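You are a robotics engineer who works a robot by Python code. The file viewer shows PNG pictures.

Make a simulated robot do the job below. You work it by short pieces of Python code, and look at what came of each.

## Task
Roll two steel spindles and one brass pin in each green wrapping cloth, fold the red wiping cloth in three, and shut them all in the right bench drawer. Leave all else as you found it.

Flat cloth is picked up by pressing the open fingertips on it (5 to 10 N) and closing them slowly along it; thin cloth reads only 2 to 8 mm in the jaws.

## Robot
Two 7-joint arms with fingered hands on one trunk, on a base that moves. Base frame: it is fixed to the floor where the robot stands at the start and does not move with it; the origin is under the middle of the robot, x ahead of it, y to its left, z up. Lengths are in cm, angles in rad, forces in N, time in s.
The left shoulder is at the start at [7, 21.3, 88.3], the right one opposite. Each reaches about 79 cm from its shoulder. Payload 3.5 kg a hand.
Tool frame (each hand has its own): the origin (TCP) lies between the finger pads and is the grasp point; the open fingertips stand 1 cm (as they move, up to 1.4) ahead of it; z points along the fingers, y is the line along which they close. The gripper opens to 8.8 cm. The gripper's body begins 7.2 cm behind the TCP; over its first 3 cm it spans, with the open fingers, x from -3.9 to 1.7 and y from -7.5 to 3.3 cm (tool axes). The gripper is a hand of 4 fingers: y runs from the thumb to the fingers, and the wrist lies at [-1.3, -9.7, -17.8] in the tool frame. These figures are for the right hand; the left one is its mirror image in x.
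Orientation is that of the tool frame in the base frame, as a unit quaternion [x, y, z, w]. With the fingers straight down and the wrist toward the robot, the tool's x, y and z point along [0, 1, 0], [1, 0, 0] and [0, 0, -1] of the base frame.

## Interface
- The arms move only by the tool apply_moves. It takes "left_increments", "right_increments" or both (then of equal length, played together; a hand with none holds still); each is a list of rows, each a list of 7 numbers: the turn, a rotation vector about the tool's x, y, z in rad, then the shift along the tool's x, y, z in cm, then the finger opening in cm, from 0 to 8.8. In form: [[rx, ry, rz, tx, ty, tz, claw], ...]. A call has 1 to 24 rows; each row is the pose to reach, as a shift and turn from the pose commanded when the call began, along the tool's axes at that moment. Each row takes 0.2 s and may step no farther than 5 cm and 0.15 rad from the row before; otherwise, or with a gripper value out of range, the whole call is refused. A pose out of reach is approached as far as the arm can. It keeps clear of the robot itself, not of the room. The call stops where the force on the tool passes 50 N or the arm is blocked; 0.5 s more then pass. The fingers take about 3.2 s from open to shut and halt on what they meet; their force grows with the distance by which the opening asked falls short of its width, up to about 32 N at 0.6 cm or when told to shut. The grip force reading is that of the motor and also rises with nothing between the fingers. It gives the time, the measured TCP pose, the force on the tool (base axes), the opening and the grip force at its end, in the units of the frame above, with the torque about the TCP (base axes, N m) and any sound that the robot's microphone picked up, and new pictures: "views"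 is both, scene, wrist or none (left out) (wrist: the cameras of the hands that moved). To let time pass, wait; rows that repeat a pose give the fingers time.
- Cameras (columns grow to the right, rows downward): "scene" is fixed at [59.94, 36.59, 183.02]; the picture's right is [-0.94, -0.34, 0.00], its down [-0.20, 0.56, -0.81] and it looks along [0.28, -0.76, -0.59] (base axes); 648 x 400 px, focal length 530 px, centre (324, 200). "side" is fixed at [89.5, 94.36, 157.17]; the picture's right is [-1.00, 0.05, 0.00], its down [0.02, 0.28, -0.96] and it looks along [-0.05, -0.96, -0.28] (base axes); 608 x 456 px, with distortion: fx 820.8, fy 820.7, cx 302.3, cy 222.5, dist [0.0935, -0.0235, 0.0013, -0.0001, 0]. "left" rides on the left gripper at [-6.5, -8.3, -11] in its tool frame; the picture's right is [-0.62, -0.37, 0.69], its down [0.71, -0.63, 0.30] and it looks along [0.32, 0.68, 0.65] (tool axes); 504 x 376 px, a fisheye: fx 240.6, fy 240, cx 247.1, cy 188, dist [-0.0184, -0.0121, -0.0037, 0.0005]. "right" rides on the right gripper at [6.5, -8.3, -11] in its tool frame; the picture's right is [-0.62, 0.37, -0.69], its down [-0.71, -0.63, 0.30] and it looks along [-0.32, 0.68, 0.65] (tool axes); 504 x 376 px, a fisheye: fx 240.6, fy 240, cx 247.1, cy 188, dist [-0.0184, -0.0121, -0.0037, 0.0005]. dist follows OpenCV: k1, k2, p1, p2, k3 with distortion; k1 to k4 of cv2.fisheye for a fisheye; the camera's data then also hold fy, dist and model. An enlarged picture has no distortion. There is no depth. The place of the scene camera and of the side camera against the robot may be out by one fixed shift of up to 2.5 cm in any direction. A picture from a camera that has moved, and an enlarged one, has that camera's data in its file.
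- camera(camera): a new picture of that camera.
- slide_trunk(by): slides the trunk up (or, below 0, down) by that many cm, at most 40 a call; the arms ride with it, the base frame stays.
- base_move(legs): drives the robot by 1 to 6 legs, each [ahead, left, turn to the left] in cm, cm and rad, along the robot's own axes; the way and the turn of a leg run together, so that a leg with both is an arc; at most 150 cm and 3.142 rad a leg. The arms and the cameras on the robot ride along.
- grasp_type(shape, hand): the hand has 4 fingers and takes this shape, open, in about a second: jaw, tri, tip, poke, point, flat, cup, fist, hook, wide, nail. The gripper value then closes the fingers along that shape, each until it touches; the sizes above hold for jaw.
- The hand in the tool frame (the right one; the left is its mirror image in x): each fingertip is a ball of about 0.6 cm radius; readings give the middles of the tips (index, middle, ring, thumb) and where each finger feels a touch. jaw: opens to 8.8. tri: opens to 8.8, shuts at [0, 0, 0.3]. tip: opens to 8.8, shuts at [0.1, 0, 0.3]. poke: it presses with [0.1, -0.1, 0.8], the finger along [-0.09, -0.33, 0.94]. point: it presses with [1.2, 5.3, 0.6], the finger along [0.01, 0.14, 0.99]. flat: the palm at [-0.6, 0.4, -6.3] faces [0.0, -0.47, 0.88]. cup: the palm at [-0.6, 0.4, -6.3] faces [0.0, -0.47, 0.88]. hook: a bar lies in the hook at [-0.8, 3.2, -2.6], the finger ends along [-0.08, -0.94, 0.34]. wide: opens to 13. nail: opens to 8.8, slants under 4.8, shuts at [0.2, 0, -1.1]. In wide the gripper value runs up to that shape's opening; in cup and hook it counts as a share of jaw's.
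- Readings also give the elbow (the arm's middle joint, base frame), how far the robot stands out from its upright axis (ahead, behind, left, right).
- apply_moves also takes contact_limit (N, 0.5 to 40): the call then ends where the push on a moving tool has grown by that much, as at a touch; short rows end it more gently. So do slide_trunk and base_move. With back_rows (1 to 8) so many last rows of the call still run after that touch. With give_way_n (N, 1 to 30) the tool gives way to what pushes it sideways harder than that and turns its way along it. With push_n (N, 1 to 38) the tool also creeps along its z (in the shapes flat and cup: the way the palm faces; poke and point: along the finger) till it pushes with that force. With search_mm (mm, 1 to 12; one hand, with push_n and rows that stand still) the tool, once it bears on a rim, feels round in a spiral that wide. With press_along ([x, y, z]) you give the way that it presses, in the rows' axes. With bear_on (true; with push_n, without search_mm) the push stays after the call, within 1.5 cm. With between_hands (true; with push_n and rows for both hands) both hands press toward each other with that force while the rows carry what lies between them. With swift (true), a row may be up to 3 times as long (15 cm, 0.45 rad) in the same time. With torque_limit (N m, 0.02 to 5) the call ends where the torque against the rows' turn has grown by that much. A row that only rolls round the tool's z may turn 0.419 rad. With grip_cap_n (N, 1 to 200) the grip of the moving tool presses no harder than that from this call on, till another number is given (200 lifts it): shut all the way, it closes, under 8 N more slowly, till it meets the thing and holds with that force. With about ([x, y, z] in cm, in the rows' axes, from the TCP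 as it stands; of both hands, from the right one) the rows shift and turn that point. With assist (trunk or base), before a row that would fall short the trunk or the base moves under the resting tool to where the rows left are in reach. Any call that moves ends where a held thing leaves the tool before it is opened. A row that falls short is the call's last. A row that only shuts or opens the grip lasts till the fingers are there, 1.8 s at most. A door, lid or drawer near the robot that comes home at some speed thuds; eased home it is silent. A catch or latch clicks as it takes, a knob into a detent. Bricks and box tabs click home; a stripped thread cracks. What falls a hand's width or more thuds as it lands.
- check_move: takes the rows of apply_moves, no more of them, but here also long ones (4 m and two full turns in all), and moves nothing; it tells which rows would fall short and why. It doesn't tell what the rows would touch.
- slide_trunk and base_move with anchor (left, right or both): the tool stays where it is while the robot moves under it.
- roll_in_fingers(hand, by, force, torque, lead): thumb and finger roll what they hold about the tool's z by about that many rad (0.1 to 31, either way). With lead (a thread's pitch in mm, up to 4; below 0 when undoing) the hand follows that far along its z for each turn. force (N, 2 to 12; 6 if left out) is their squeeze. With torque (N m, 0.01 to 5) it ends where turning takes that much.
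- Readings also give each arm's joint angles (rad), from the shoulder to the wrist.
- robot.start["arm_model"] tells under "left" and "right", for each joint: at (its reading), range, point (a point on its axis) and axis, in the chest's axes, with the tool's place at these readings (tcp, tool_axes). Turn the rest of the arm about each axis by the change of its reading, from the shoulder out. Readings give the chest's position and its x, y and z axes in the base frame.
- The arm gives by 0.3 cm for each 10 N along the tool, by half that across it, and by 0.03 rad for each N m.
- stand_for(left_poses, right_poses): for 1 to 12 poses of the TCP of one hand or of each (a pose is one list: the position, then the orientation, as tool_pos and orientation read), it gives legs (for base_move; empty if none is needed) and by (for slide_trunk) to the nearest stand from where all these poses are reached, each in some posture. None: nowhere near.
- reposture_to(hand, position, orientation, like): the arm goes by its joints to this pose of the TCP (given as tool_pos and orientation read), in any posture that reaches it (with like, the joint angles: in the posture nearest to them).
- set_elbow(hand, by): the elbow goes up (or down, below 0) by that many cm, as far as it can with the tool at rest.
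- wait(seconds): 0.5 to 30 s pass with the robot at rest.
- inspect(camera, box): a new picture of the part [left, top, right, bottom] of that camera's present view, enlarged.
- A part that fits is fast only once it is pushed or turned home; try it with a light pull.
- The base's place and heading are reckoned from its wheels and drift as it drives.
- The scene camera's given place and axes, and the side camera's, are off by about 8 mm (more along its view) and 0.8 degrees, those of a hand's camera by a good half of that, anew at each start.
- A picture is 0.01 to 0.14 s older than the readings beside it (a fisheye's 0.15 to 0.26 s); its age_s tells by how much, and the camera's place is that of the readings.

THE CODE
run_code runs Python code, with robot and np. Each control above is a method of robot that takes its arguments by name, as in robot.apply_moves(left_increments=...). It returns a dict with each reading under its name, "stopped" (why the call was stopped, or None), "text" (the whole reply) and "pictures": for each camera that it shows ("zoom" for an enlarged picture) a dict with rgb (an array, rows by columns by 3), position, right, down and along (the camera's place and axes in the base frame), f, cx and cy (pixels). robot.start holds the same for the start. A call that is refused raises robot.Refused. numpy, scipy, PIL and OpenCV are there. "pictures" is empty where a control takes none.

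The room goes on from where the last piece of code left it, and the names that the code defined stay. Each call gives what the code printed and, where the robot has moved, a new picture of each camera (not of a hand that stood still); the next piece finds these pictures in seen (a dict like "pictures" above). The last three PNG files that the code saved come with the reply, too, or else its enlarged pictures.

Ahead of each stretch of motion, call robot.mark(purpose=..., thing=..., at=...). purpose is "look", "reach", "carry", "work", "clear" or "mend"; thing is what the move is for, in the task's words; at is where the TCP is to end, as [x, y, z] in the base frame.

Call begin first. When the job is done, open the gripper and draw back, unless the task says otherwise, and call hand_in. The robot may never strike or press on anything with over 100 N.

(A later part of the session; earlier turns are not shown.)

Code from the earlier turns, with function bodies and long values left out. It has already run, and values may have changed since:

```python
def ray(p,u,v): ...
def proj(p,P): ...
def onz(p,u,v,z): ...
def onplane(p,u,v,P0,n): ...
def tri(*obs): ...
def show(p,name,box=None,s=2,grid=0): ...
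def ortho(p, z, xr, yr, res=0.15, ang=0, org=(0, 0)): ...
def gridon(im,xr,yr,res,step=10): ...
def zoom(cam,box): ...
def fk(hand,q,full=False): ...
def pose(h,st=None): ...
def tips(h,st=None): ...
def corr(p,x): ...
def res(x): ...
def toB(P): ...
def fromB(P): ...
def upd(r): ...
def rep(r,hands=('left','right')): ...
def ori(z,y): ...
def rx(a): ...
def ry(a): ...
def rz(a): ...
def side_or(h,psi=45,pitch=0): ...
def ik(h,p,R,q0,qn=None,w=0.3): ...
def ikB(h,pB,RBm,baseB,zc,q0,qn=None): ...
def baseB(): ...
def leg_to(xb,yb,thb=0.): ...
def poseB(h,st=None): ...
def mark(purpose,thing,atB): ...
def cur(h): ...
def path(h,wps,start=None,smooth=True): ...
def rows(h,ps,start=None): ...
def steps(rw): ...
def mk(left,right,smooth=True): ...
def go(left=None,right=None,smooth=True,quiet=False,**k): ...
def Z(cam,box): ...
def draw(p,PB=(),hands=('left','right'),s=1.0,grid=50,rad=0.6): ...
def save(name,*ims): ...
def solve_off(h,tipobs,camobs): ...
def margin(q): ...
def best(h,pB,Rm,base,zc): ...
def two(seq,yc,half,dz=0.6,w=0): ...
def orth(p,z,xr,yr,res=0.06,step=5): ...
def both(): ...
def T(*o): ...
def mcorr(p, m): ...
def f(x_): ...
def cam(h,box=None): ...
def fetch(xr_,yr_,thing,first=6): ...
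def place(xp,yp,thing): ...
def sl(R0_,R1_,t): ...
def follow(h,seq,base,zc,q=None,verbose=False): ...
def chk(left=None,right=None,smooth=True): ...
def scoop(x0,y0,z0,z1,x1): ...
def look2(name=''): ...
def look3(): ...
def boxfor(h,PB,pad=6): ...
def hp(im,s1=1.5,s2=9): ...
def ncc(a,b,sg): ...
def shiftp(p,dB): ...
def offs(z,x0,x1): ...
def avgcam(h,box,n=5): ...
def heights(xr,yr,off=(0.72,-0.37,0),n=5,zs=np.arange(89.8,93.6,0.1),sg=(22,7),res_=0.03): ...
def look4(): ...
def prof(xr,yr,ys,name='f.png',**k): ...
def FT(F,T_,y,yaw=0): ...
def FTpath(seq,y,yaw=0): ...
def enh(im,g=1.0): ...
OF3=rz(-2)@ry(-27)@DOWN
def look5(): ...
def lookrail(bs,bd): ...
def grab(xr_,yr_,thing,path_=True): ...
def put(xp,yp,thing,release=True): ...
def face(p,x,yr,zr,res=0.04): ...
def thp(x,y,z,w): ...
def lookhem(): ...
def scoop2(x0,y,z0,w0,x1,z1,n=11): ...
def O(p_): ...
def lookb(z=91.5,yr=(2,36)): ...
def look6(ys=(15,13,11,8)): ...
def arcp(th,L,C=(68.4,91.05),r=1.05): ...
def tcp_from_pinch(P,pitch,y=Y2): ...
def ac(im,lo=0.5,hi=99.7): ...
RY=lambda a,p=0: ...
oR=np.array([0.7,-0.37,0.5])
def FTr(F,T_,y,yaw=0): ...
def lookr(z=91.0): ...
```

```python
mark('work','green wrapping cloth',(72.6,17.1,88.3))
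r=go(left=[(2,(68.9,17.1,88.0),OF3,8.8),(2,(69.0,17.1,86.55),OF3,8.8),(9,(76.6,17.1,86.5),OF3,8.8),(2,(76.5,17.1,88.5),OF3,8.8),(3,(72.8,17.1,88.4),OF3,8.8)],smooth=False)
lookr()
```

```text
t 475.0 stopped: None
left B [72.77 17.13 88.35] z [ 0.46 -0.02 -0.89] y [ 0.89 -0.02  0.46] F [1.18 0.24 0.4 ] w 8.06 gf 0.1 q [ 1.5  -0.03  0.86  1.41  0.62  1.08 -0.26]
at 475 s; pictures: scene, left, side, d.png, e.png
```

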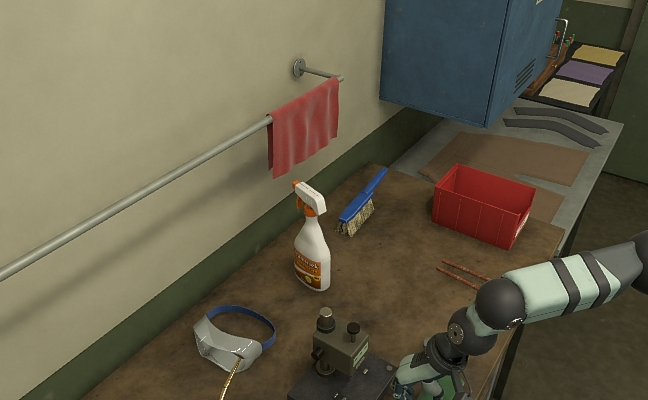

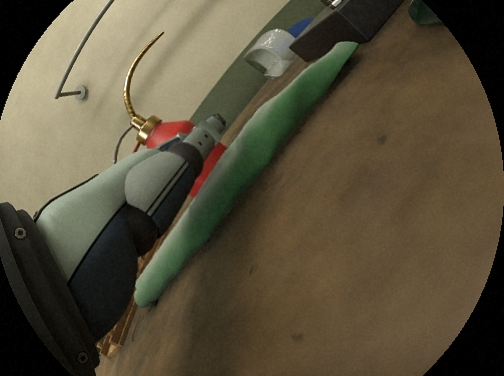

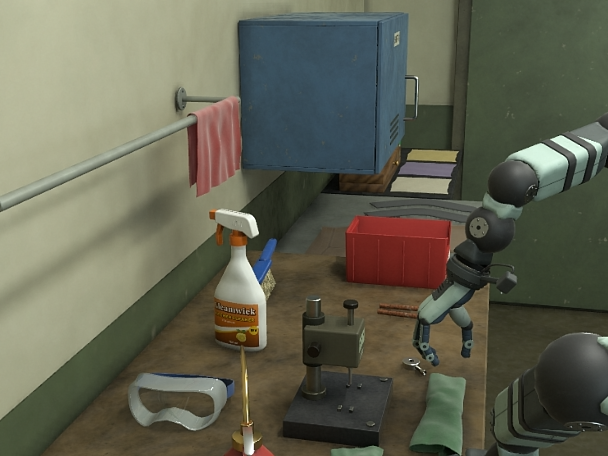

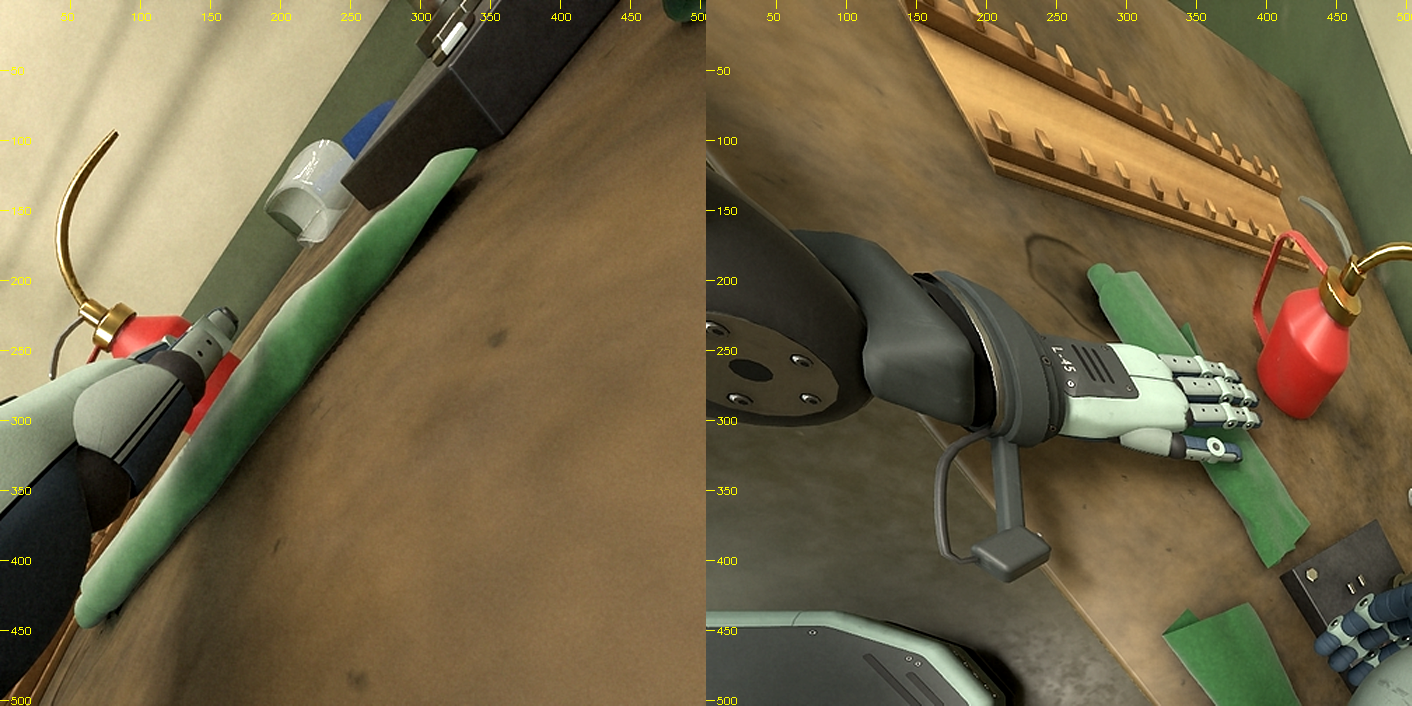

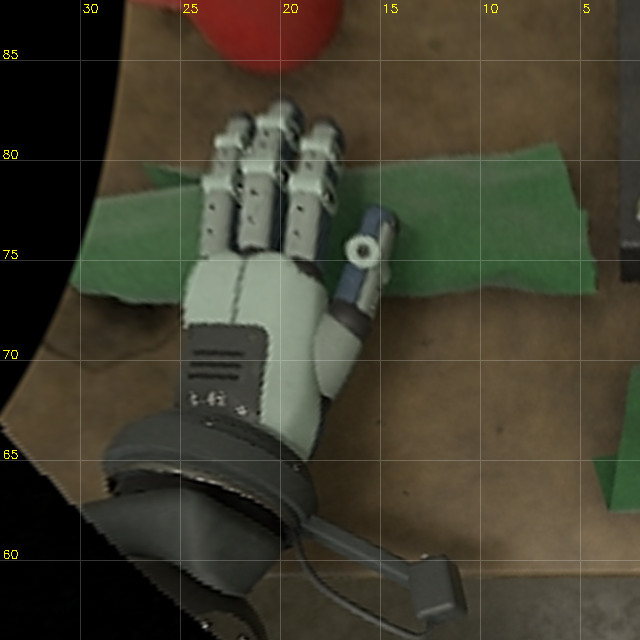

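```python
mark('work','green wrapping cloth',(76.7,17.4,86.5))
r=go(left=[(2,(72.4,17.6,86.55),OF3,8.8),(6,(76.8,17.6,86.5),OF3,8.8),(2,(76.4,17.6,89.0),OF3,8.8)],smooth=False)
mark('clear','green wrapping cloth',(62,33,101))
r=go(left=[(3,(72.0,20.0,93.0),sl(OF3,RY(-20,0),0.2),8.8),(7,(62.0,33.0,101.0),RY(-20,0),8.8)])
b=cam('left'); c=cam('right'); save('d.png',draw(b,s=1.4,hands=()),draw(c,s=1.4,hands=()))
save('e.png',orth(b,91.0,(66,88),(2,34),0.047),orth(shiftp(c,-oR),91.0,(66,88),(2,34),0.047))
```

```text
t 477.4 stopped: None
left B [76.39 17.57 88.99] z [ 0.45 -0.02 -0.89] y [ 0.89 -0.03  0.45] F [0.41 0.02 0.3 ] w 8.06 gf 0.1 q [ 1.53 -0.04  0.8   1.3   0.51  0.94 -0.33]
t 479.9 stopped: None
left B [ 61.97  33.06 101.1 ] z [-0.  0. -1.] y [ 0.94 -0.35 -0.  ] F [ 0.14  0.25 -0.1 ] w 8.06 gf 0.1 q [ 2.14  0.69  0.8   2.16  0.66  0.38 -0.62]
at 480 s; pictures: scene, left, side, d.png, e.png
```

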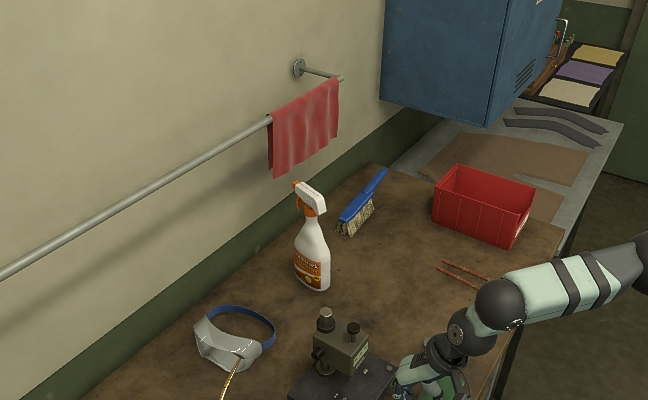

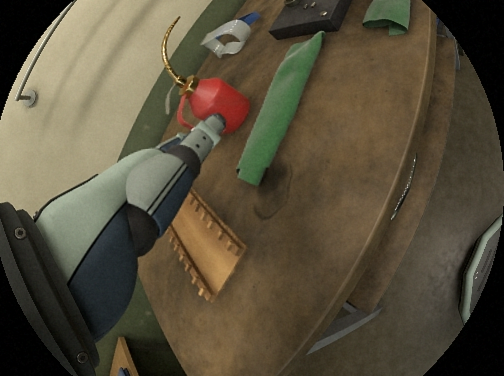

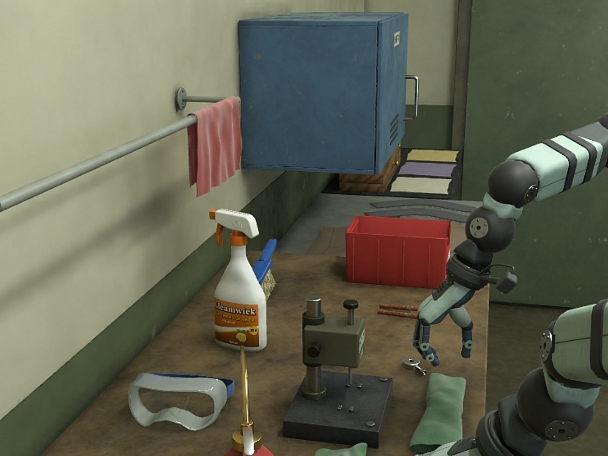

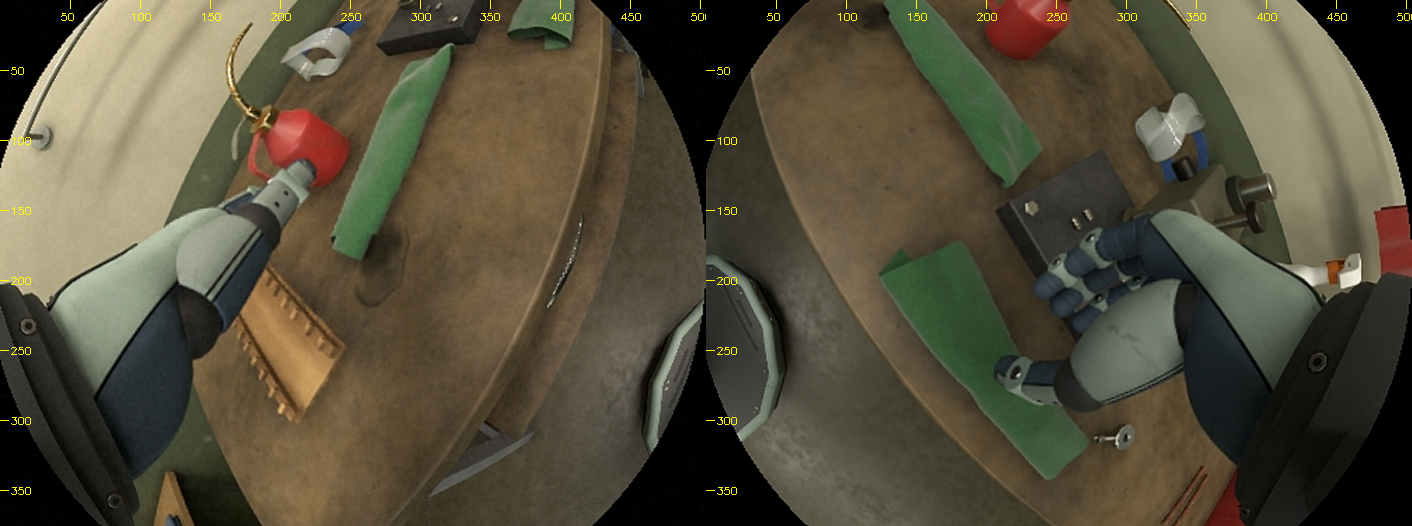

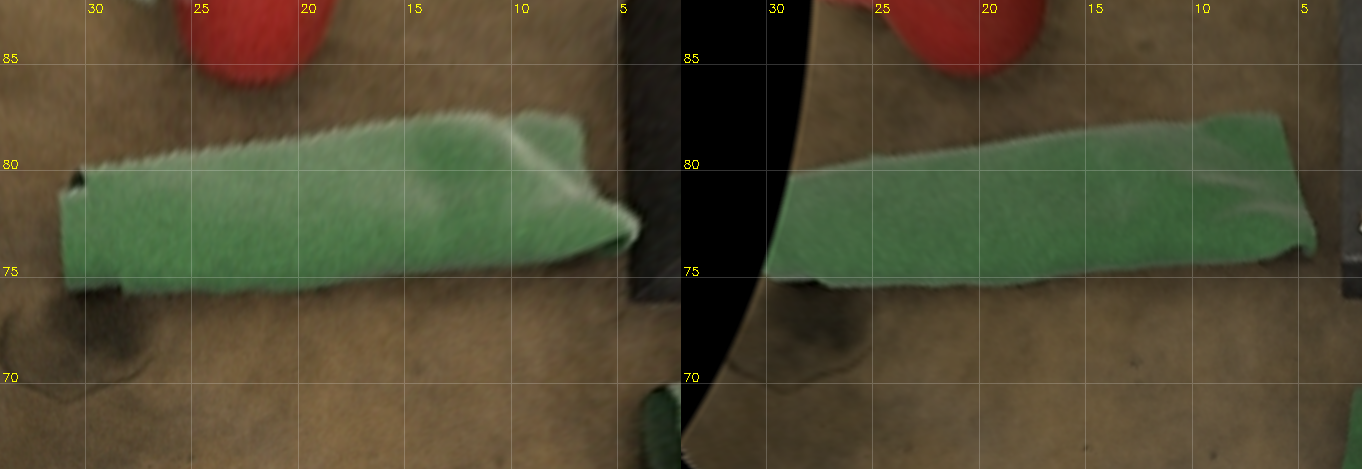

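```python
mark('clear','green wrapping cloth',cur('left')[0])
r=upd(robot.grasp_type(shape='jaw',hand='left'))
g2=np.array([78.2,18.4,0])+oR*[1,1,0]
wr=[(6,(72.0,11.0,101.5),RY(8,6),6.5),(5,(g2[0],g2[1],97.0),RY(5.5,0),7.8),(2,(g2[0],g2[1],94.6),RY(5.5,0),7.8)]
chk(right=wr)
mark('reach','green wrapping cloth',(g2[0],g2[1],91.2))
r=go(right=wr)
print([np.round(toB(t),2) for t in tips('right')])
b=cam('left'); c=cam('right'); save('d.png',draw(b,s=1.4,hands=()),draw(c,s=1.4,hands=()))
save('e.png',orth(b,91.0,(68,90),(2,34),0.047),orth(c,91.5,(68,90),(2,34),0.047))
```

```text
{'right_increments': (13, (2.89, 0.025))} ['every row is in reach']
t 484.6 stopped: None
right B [78.85 17.97 94.68] z [-0.  0. -1.] y [ 1.   0.1 -0. ] F [ 0.28 -0.96 -0.4 ] w 7.72 gf 0.0 q [ 1.67  0.01  1.03  1.03  0.79  0.19 -0.57]
[array([83.34, 18.94, 94.31]), array([83.41, 17.57, 94.42]), array([83.54, 16.11, 94.63]), array([74.23, 17.4 , 94.51])]
at 485 s; pictures: scene, right, left, side, d.png, e.png
```

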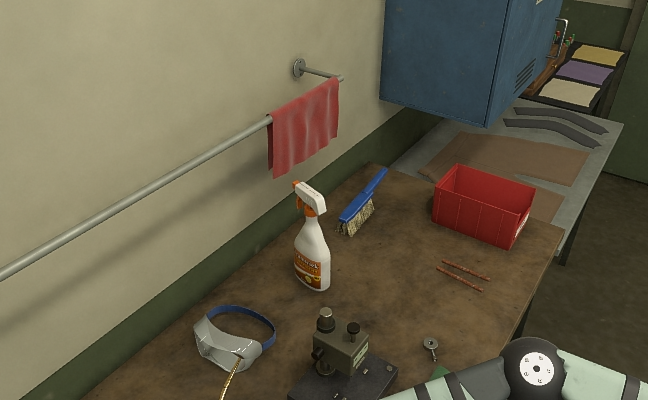

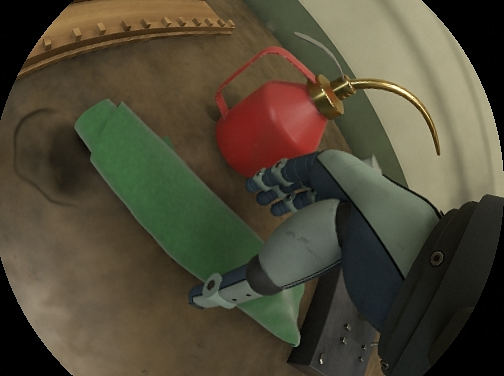

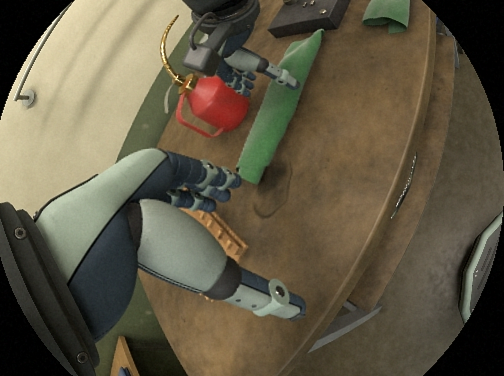

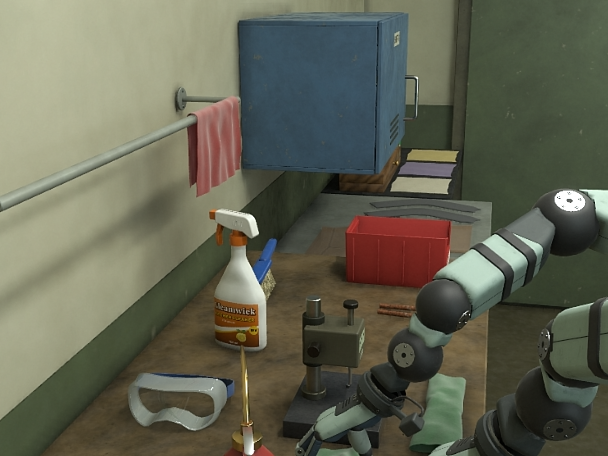

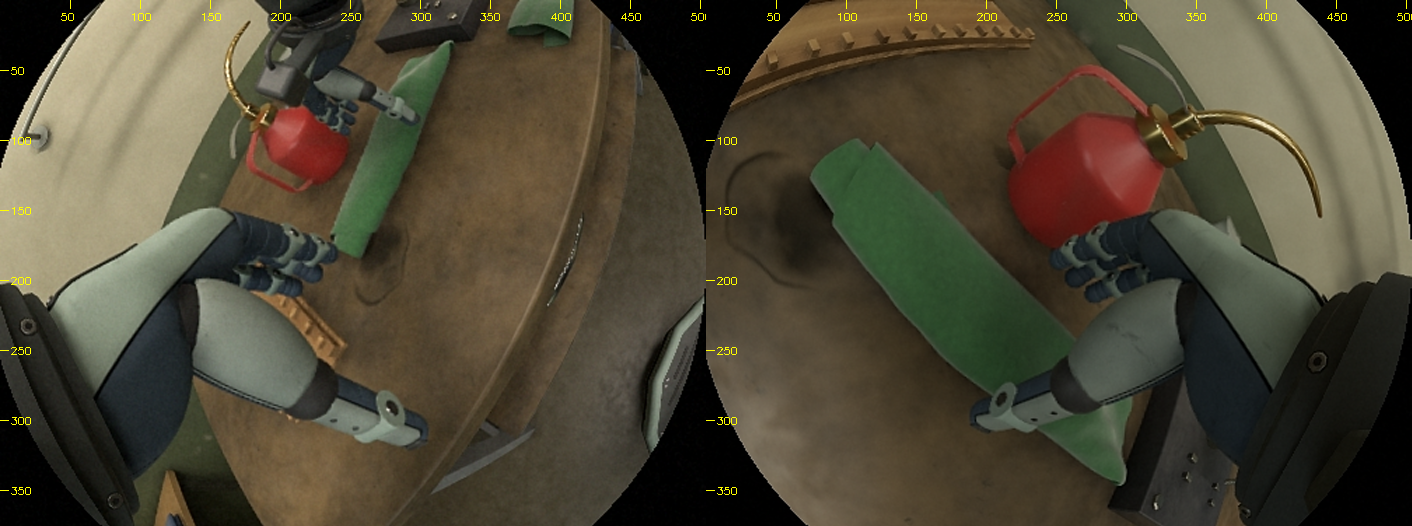

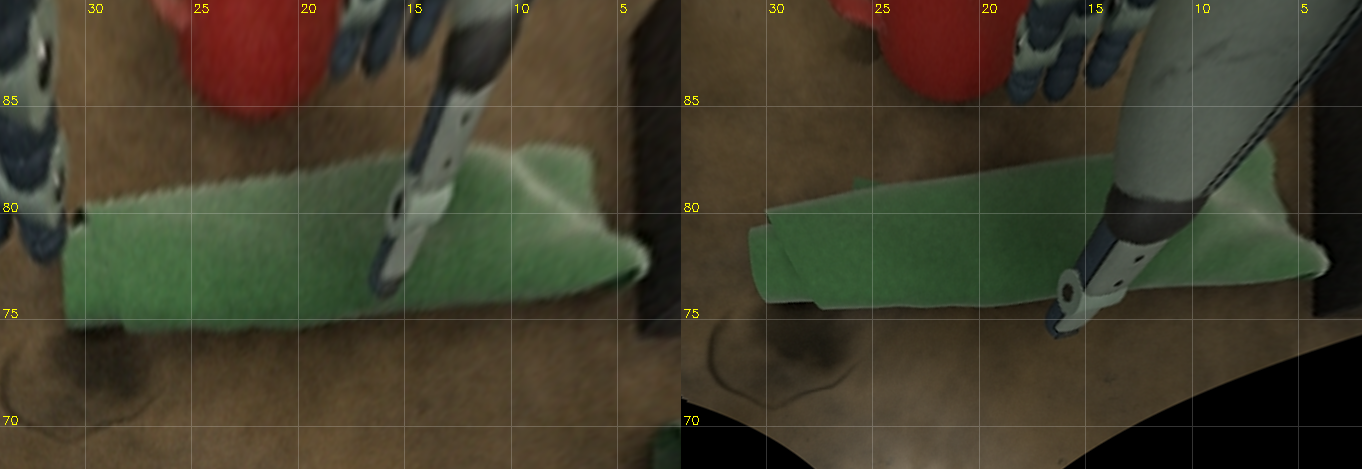

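```python
mark('reach','green wrapping cloth',(79.1,18.1,91.2))
r=go(right=[(2,(79.1,18.1,92.4),RY(5.5,0),7.8),(4,(79.1,18.1,90.9),RY(5.5,0),7.8)],smooth=False,contact_limit=4)
print([np.round(toB(t),2) for t in tips('right')])
p0,R0,_=cur('right')
ok=abs(p0[2]-91.15)<0.45
if ok:
    r=go(right=[(1,p0,RY(5.5,0),0),(1,p0,RY(5.5,0),0)],smooth=False,grip_cap_n=200)
    print([np.round(toB(t),2) for t in tips('right')])
b=cam('left',[200,0,380,200]); c=cam('right'); save('d.png',draw(b,s=1.3,hands=()),draw(c,s=1.4,hands=()))
```

```text
t 487.2 stopped: stopped in row 6 (right hand): the force on the tool changed by as much as was asked; the commanded pose now lies on the row's line, as far along as the tool got
right B [79.17 18.08 91.15] z [ 0.01 -0.01 -1.  ] y [1.   0.09 0.01] F [-0.05 -1.26  0.  ] w 7.72 gf 0.0 q [ 1.58 -0.03  0.99  0.94  0.73  0.21 -0.58]
right_touch [None, [-0.55, 4.67, 0.97], None, None]
['right_touch: [-, [-0.55, 4.67, 0.97], -, -]']
[array([83.68, 19.02, 90.82]), array([83.73, 17.65, 90.95]), array([83.86, 16.18, 91.17]), array([74.55, 17.53, 90.93])]
t 488.1 stopped: None
right B [79.16 18.11 91.22] z [-0.01  0.   -1.  ] y [ 1.    0.09 -0.01] F [ 1.36 -0.75  2.2 ] w 5.95 gf 0.2 q [ 1.58 -0.04  0.99  0.92  0.73  0.18 -0.59]
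right_touch [None, [-0.89, 4.0, 0.97], None, None]
['right_touch: [-, [-0.89, 4.0, 0.97], -, -]']
[array([82.46, 18.9 , 90.92]), array([83.12, 17.55, 90.88]), array([83.24, 16.22, 91.2 ]), array([75.56, 17.84, 91.03])]
at 489 s; pictures: scene, right, side, d.png
```

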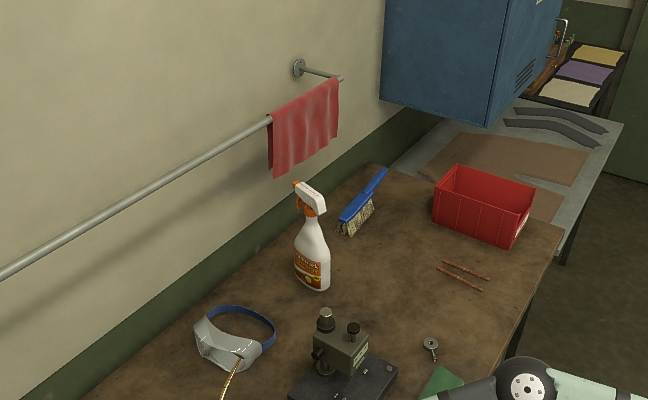

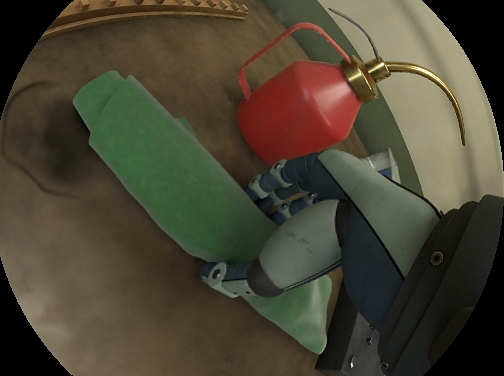

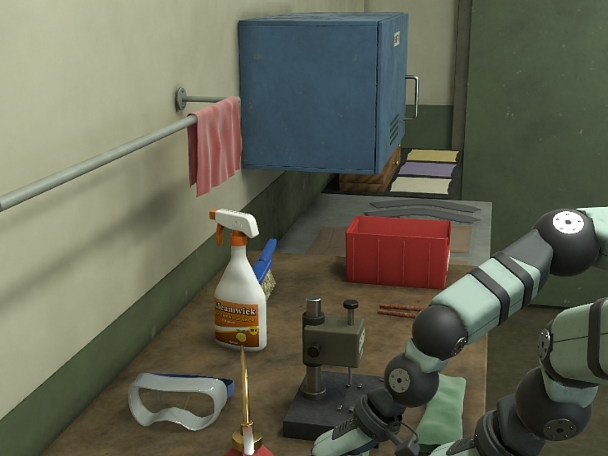

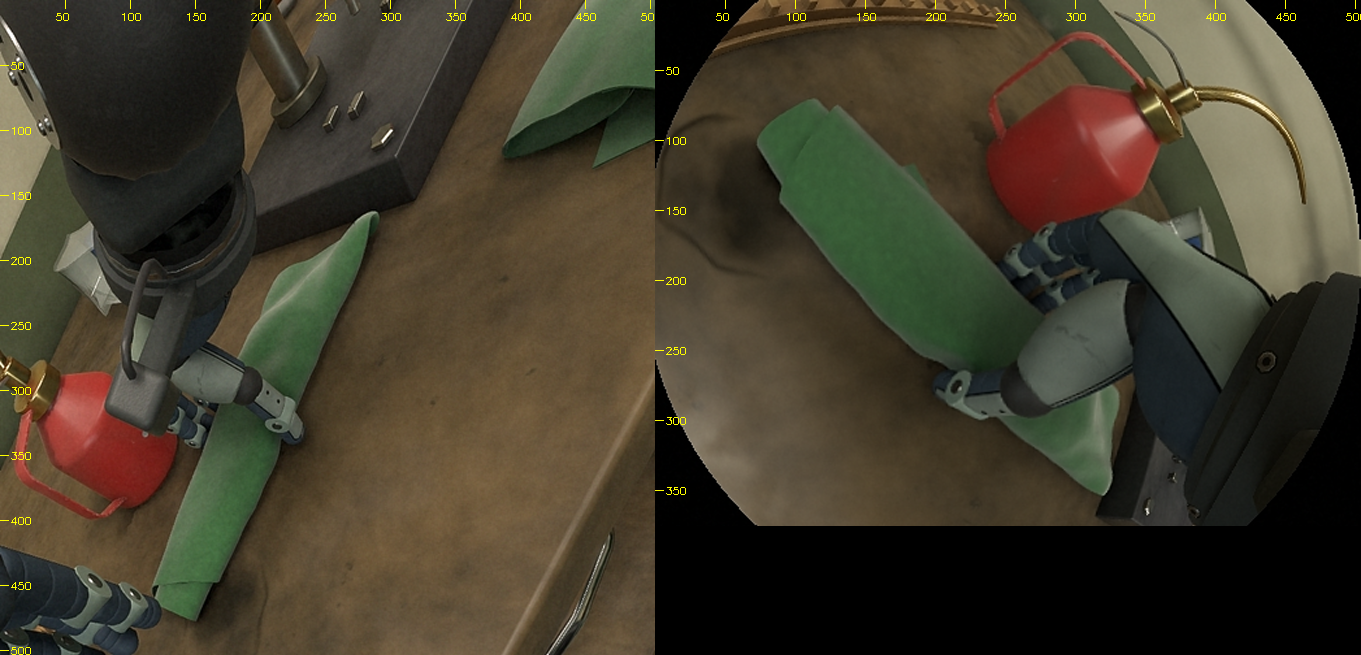

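```python
r=upd(robot.apply_moves(right_increments=[[0,0,0,0,0,0,0]]*3,grip_cap_n=200)); rep(r,['right'])
print([np.round(toB(t),2) for t in tips('right')])
b=cam('left',[220,30,340,170]); c=cam('right'); save('d.png',draw(b,s=1.3,hands=()),draw(c,s=1.4,hands=()))
```

```text
t 491.5 stopped: None
right B [79.11 18.17 91.15] z [-0.01  0.   -1.  ] y [ 1.    0.09 -0.01] F [-0.68 -0.51  1.2 ] w 1.22 gf 32.1 q [ 1.58 -0.03  0.99  0.92  0.73  0.18 -0.59]
right_touch [[0.59, 1.22, -1.59], [-1.08, 0.24, 0.02], None, [0.14, -1.99, -1.87]]
[array([79.57, 18.71, 90.79]), array([79.75, 17.28, 90.86]), array([80.44, 15.97, 91.24]), array([77.33, 18.  , 91.06])]
at 492 s; pictures: scene, right, side, d.png
```

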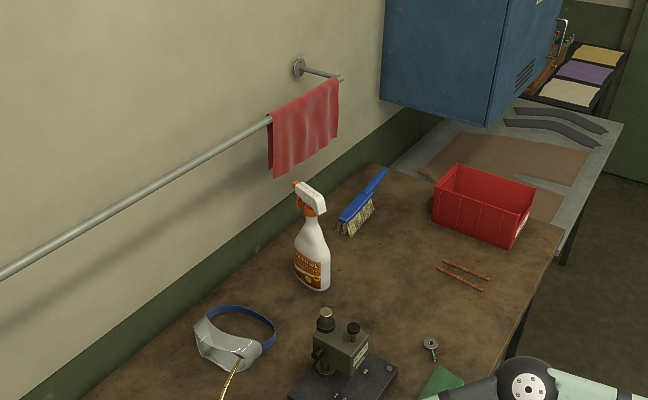

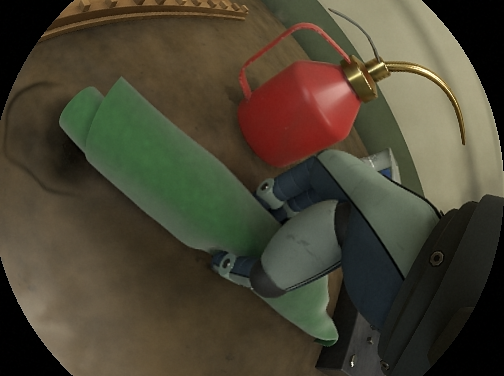

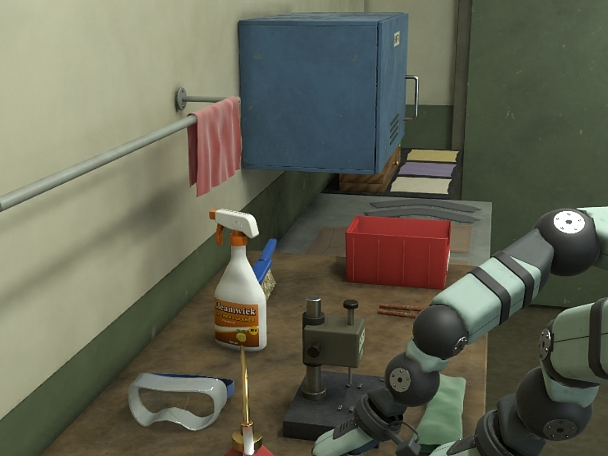

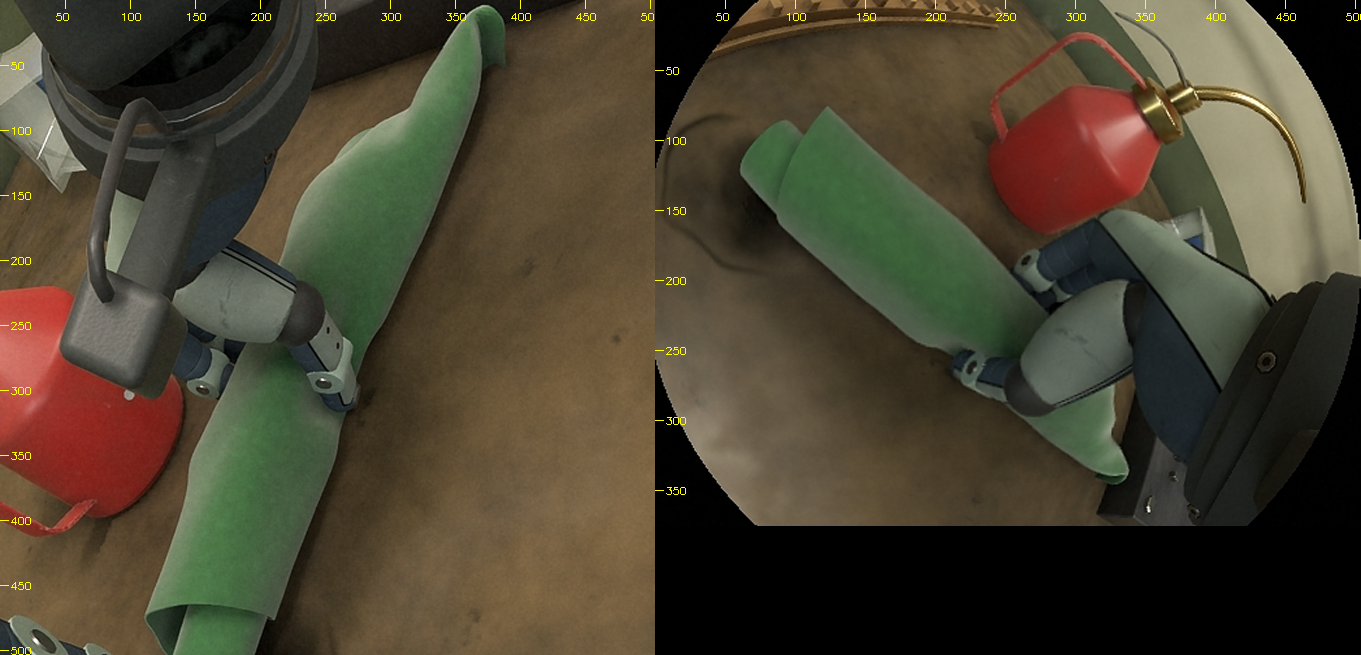

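```python
p0,R0,_=cur('right')
mark('carry','green wrapping cloth',(66,10,100))
r=go(right=[(3,p0+[0,0.3,2.2],RY(5.5,0),0),(3,p0+[-2,0.5,5.5],RY(4,0),0)],smooth=False)
print([np.round(toB(t),2) for t in tips('right')], r.get('right_touch'))
b=cam('left',[200,10,380,200]); c=cam('right'); save('d.png',ac(draw(b,s=1.3,hands=())),draw(c,s=1.4,hands=()))
```

```text
t 494.4 stopped: None
right B [77.1  18.58 96.6 ] z [ 0.  0. -1.] y [1.   0.07 0.  ] F [-0.09 -0.76 -7.3 ] w 0.68 gf 32.7 q [ 1.73  0.03  1.05  1.17  0.86  0.24 -0.46]
right_touch [[0.69, 0.92, -1.6], [-0.9, -0.07, 0.21], None, [-0.06, -2.15, -2.01]]
['right_touch: [[0.69, 0.92, -1.6], [-0.9, -0.07, 0.21], -, [-0.06, -2.15, -2.01]]']
[array([77.7 , 19.15, 96.12]), array([77.42, 17.78, 96.19]), array([78.24, 16.4 , 96.65]), array([74.96, 18.12, 96.56])] [[0.69, 0.92, -1.6], [-0.9, -0.07, 0.21], None, [-0.06, -2.15, -2.01]]
at 495 s; pictures: scene, right, side, d.png
```

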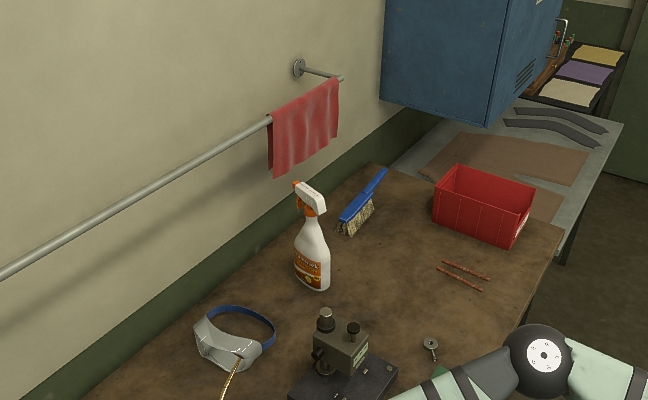

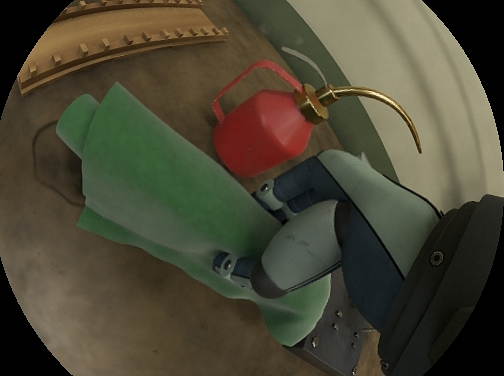

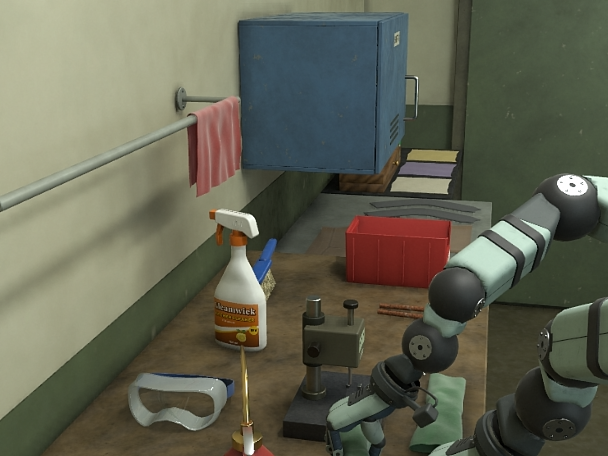

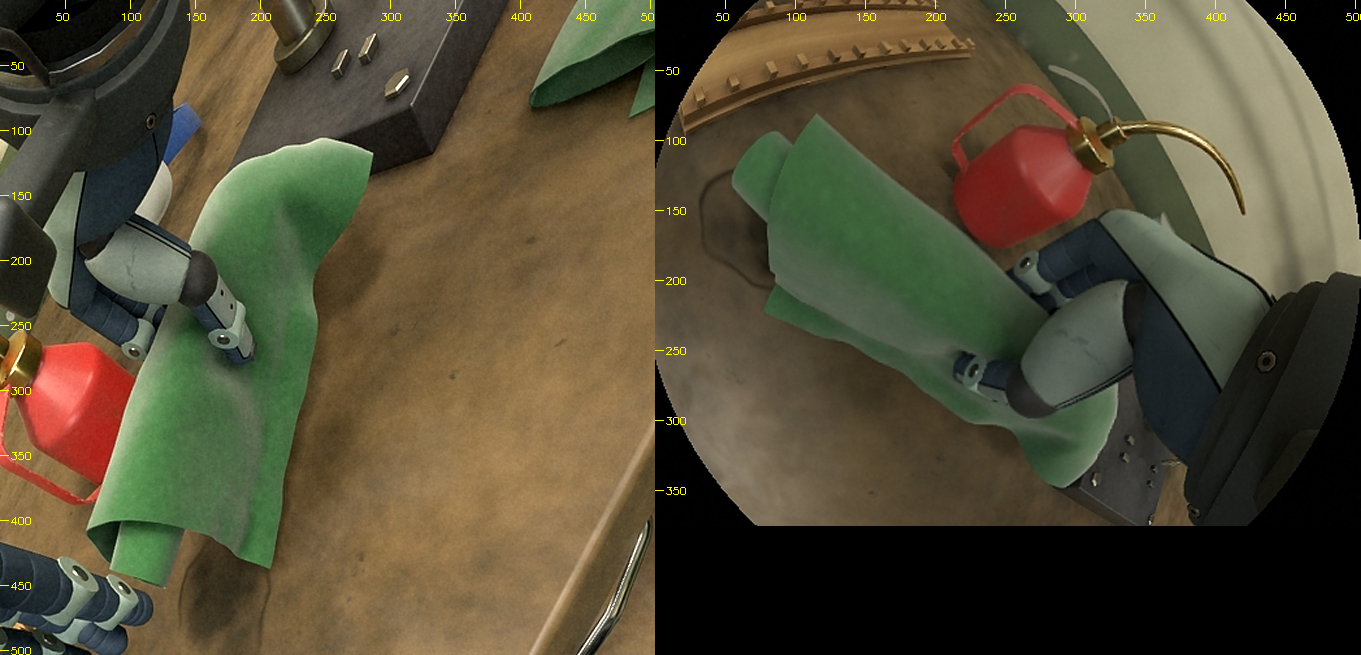

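```python
mark('carry','green wrapping cloth',(66.5,-42,100.5))
wl=[(8,(58.0,38.0,102.0),RY(-30,-5),3.0)]
r=go(right=[(8,(67.5,10.0,100.5),RY(0,-10),0)],left=wl)
lg=leg_to(14.5,-33.1); print(lg)
r=upd(robot.base_move(legs=[lg])); rep(r); print(baseB(), r.get('right_touch'))
b=cam('left'); c=cam('right'); save('d.png',draw(b,s=1.4,hands=()),draw(c,s=1.4,hands=()))
save('e.png',orth(b,90.0,(52,90),(-65,-15),0.07),orth(c,90.5,(52,90),(-65,-15),0.07))
```

```text
t 498.3 stopped: None
left B [ 57.93  37.86 101.98] z [ 0.08 -0.04 -1.  ] y [ 0.86 -0.5   0.09] F [0.63 0.7  0.2 ] w 3.06 gf 0.2 q [ 2.26  1.08  0.68  2.34  0.54  0.36 -1.08]
right B [ 67.52   9.96 100.55] z [ 0.17 -0.01 -0.98] y [ 0.98 -0.    0.17] F [-0.69 -1.56 -6.9 ] w 0.68 gf 32.0 q [ 1.91  0.37  1.05  1.97  1.07  0.67 -0.03]
right_touch [[0.72, 0.88, -1.6], [-0.89, -0.13, 0.1], None, [-0.09, -2.18, -1.87]]
['right_touch: [[0.72, 0.88, -1.6], [-0.89, -0.13, 0.1], -, [-0.09, -2.18, -1.87]]']
[0.12152215270842377, -51.895477861456044, -0.0010000000000000009]
t 501.4 stopped: None
left B [ 58.01 -15.27 102.06] z [ 0.08 -0.04 -1.  ] y [ 0.86 -0.5   0.08] F [0.49 0.46 0.  ] w 3.06 gf 0.2 q [ 2.26  1.08  0.68  2.34  0.54  0.36 -1.08]
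right B [ 67.42 -43.15 100.53] z [ 0.17 -0.   -0.99] y [ 0.99 -0.01  0.17] F [-0.76 -1.68 -6.7 ] w 0.68 gf 31.7 q [ 1.91  0.37  1.05  1.97  1.08  0.67 -0.02]
right_touch [[0.67, 0.91, -1.59], [-0.98, -0.13, 0.14], None, [-0.06, -2.22, -2.02]]
[ 14.17 -33.79  -0.01] [[0.67, 0.91, -1.59], [-0.98, -0.13, 0.14], None, [-0.06, -2.22, -2.02]]
at 502 s; pictures: scene, right, left, side, d.png, e.png
```

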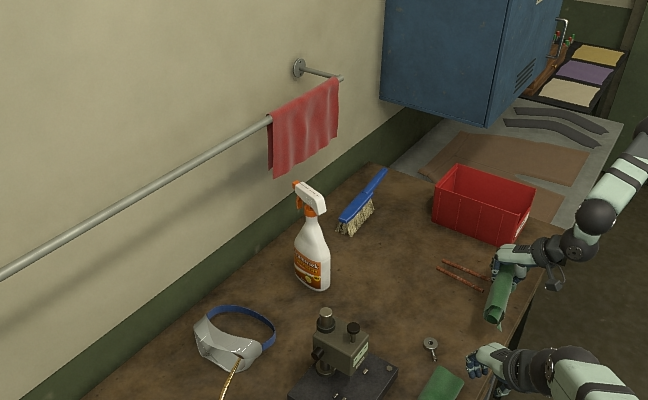

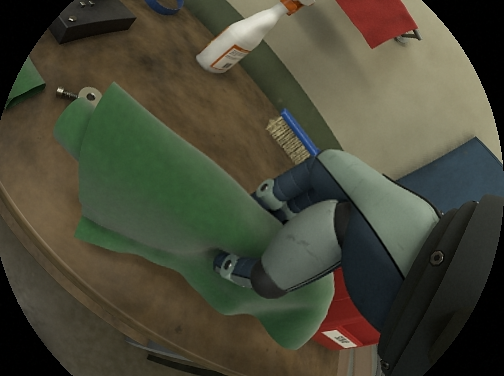

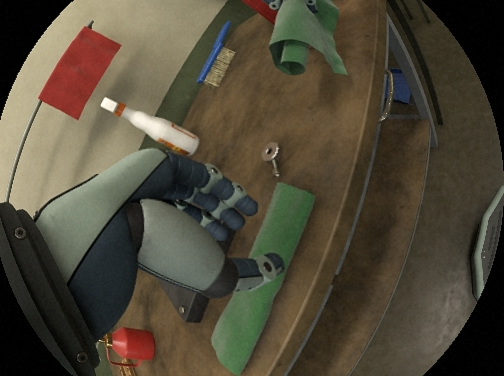

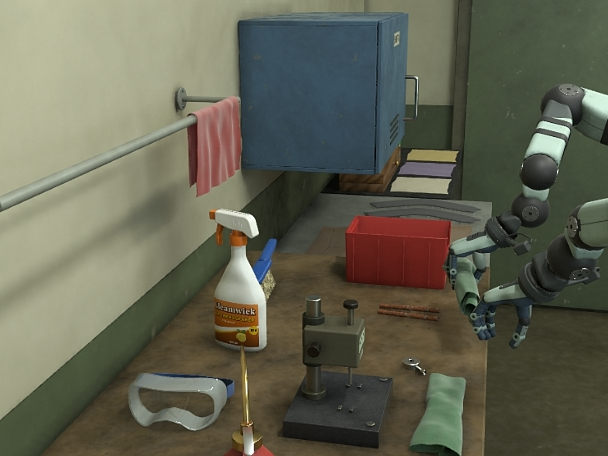

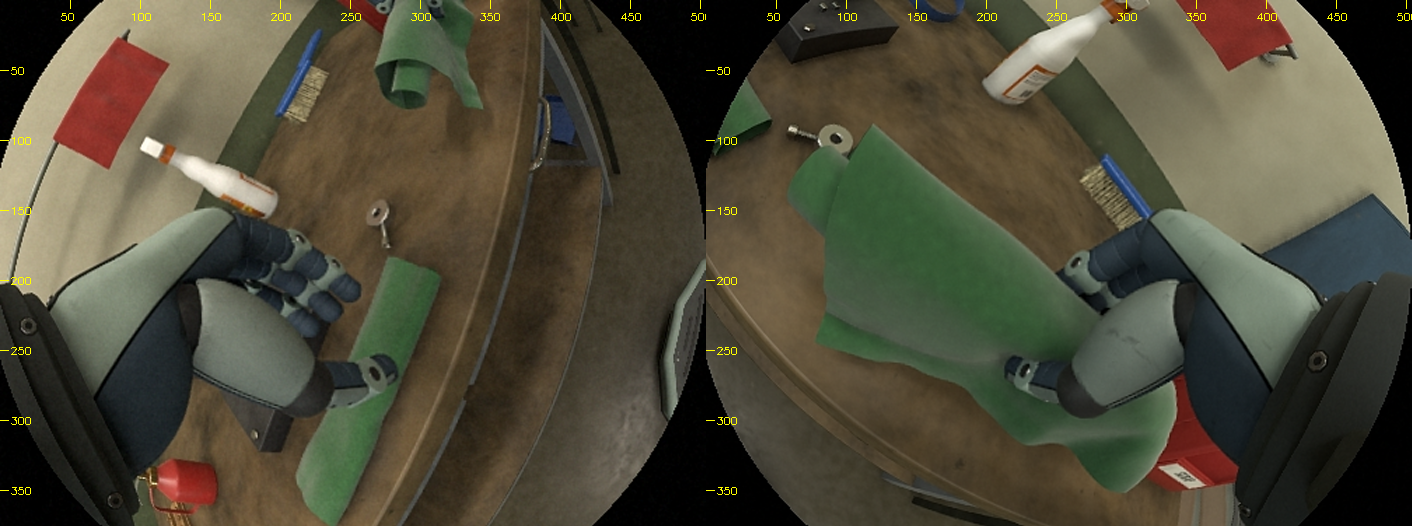

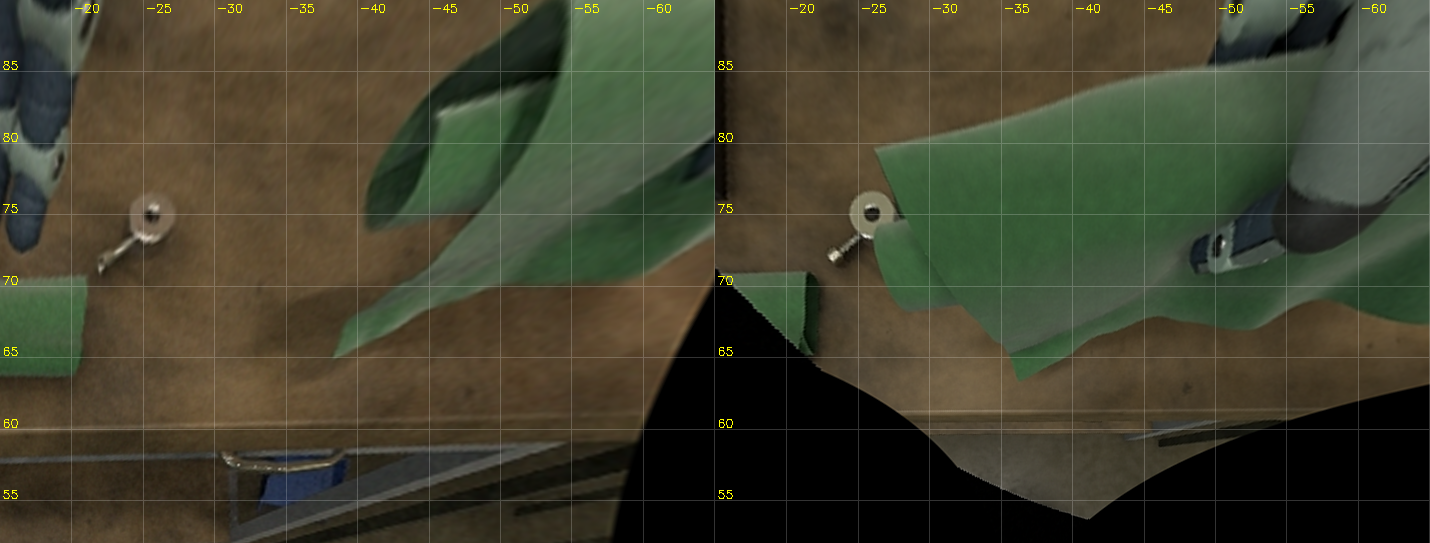

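```python
b=cam('left',[255,0,365,90]); c=cam('right'); s_=Z('scene',[460,240,550,340]); d_=Z('side',[430,220,520,330])
save('d.png',ac(draw(b,s=1.35,hands=())),ac(draw(s_,s=1.1,hands=())))
save('e.png',ac(draw(d_,s=1.2,hands=())),ac(draw(c,s=1.4,hands=())))
print([np.round(toB(t),2) for t in tips('right')])
```

```text
[array([ 68.  , -42.62, 100.36]), array([ 67.74, -43.97, 100.17]), array([ 68.22, -45.43, 100.79]), array([ 65.29, -43.43, 100.13])]
at 503 s; pictures: d.png, e.png
```

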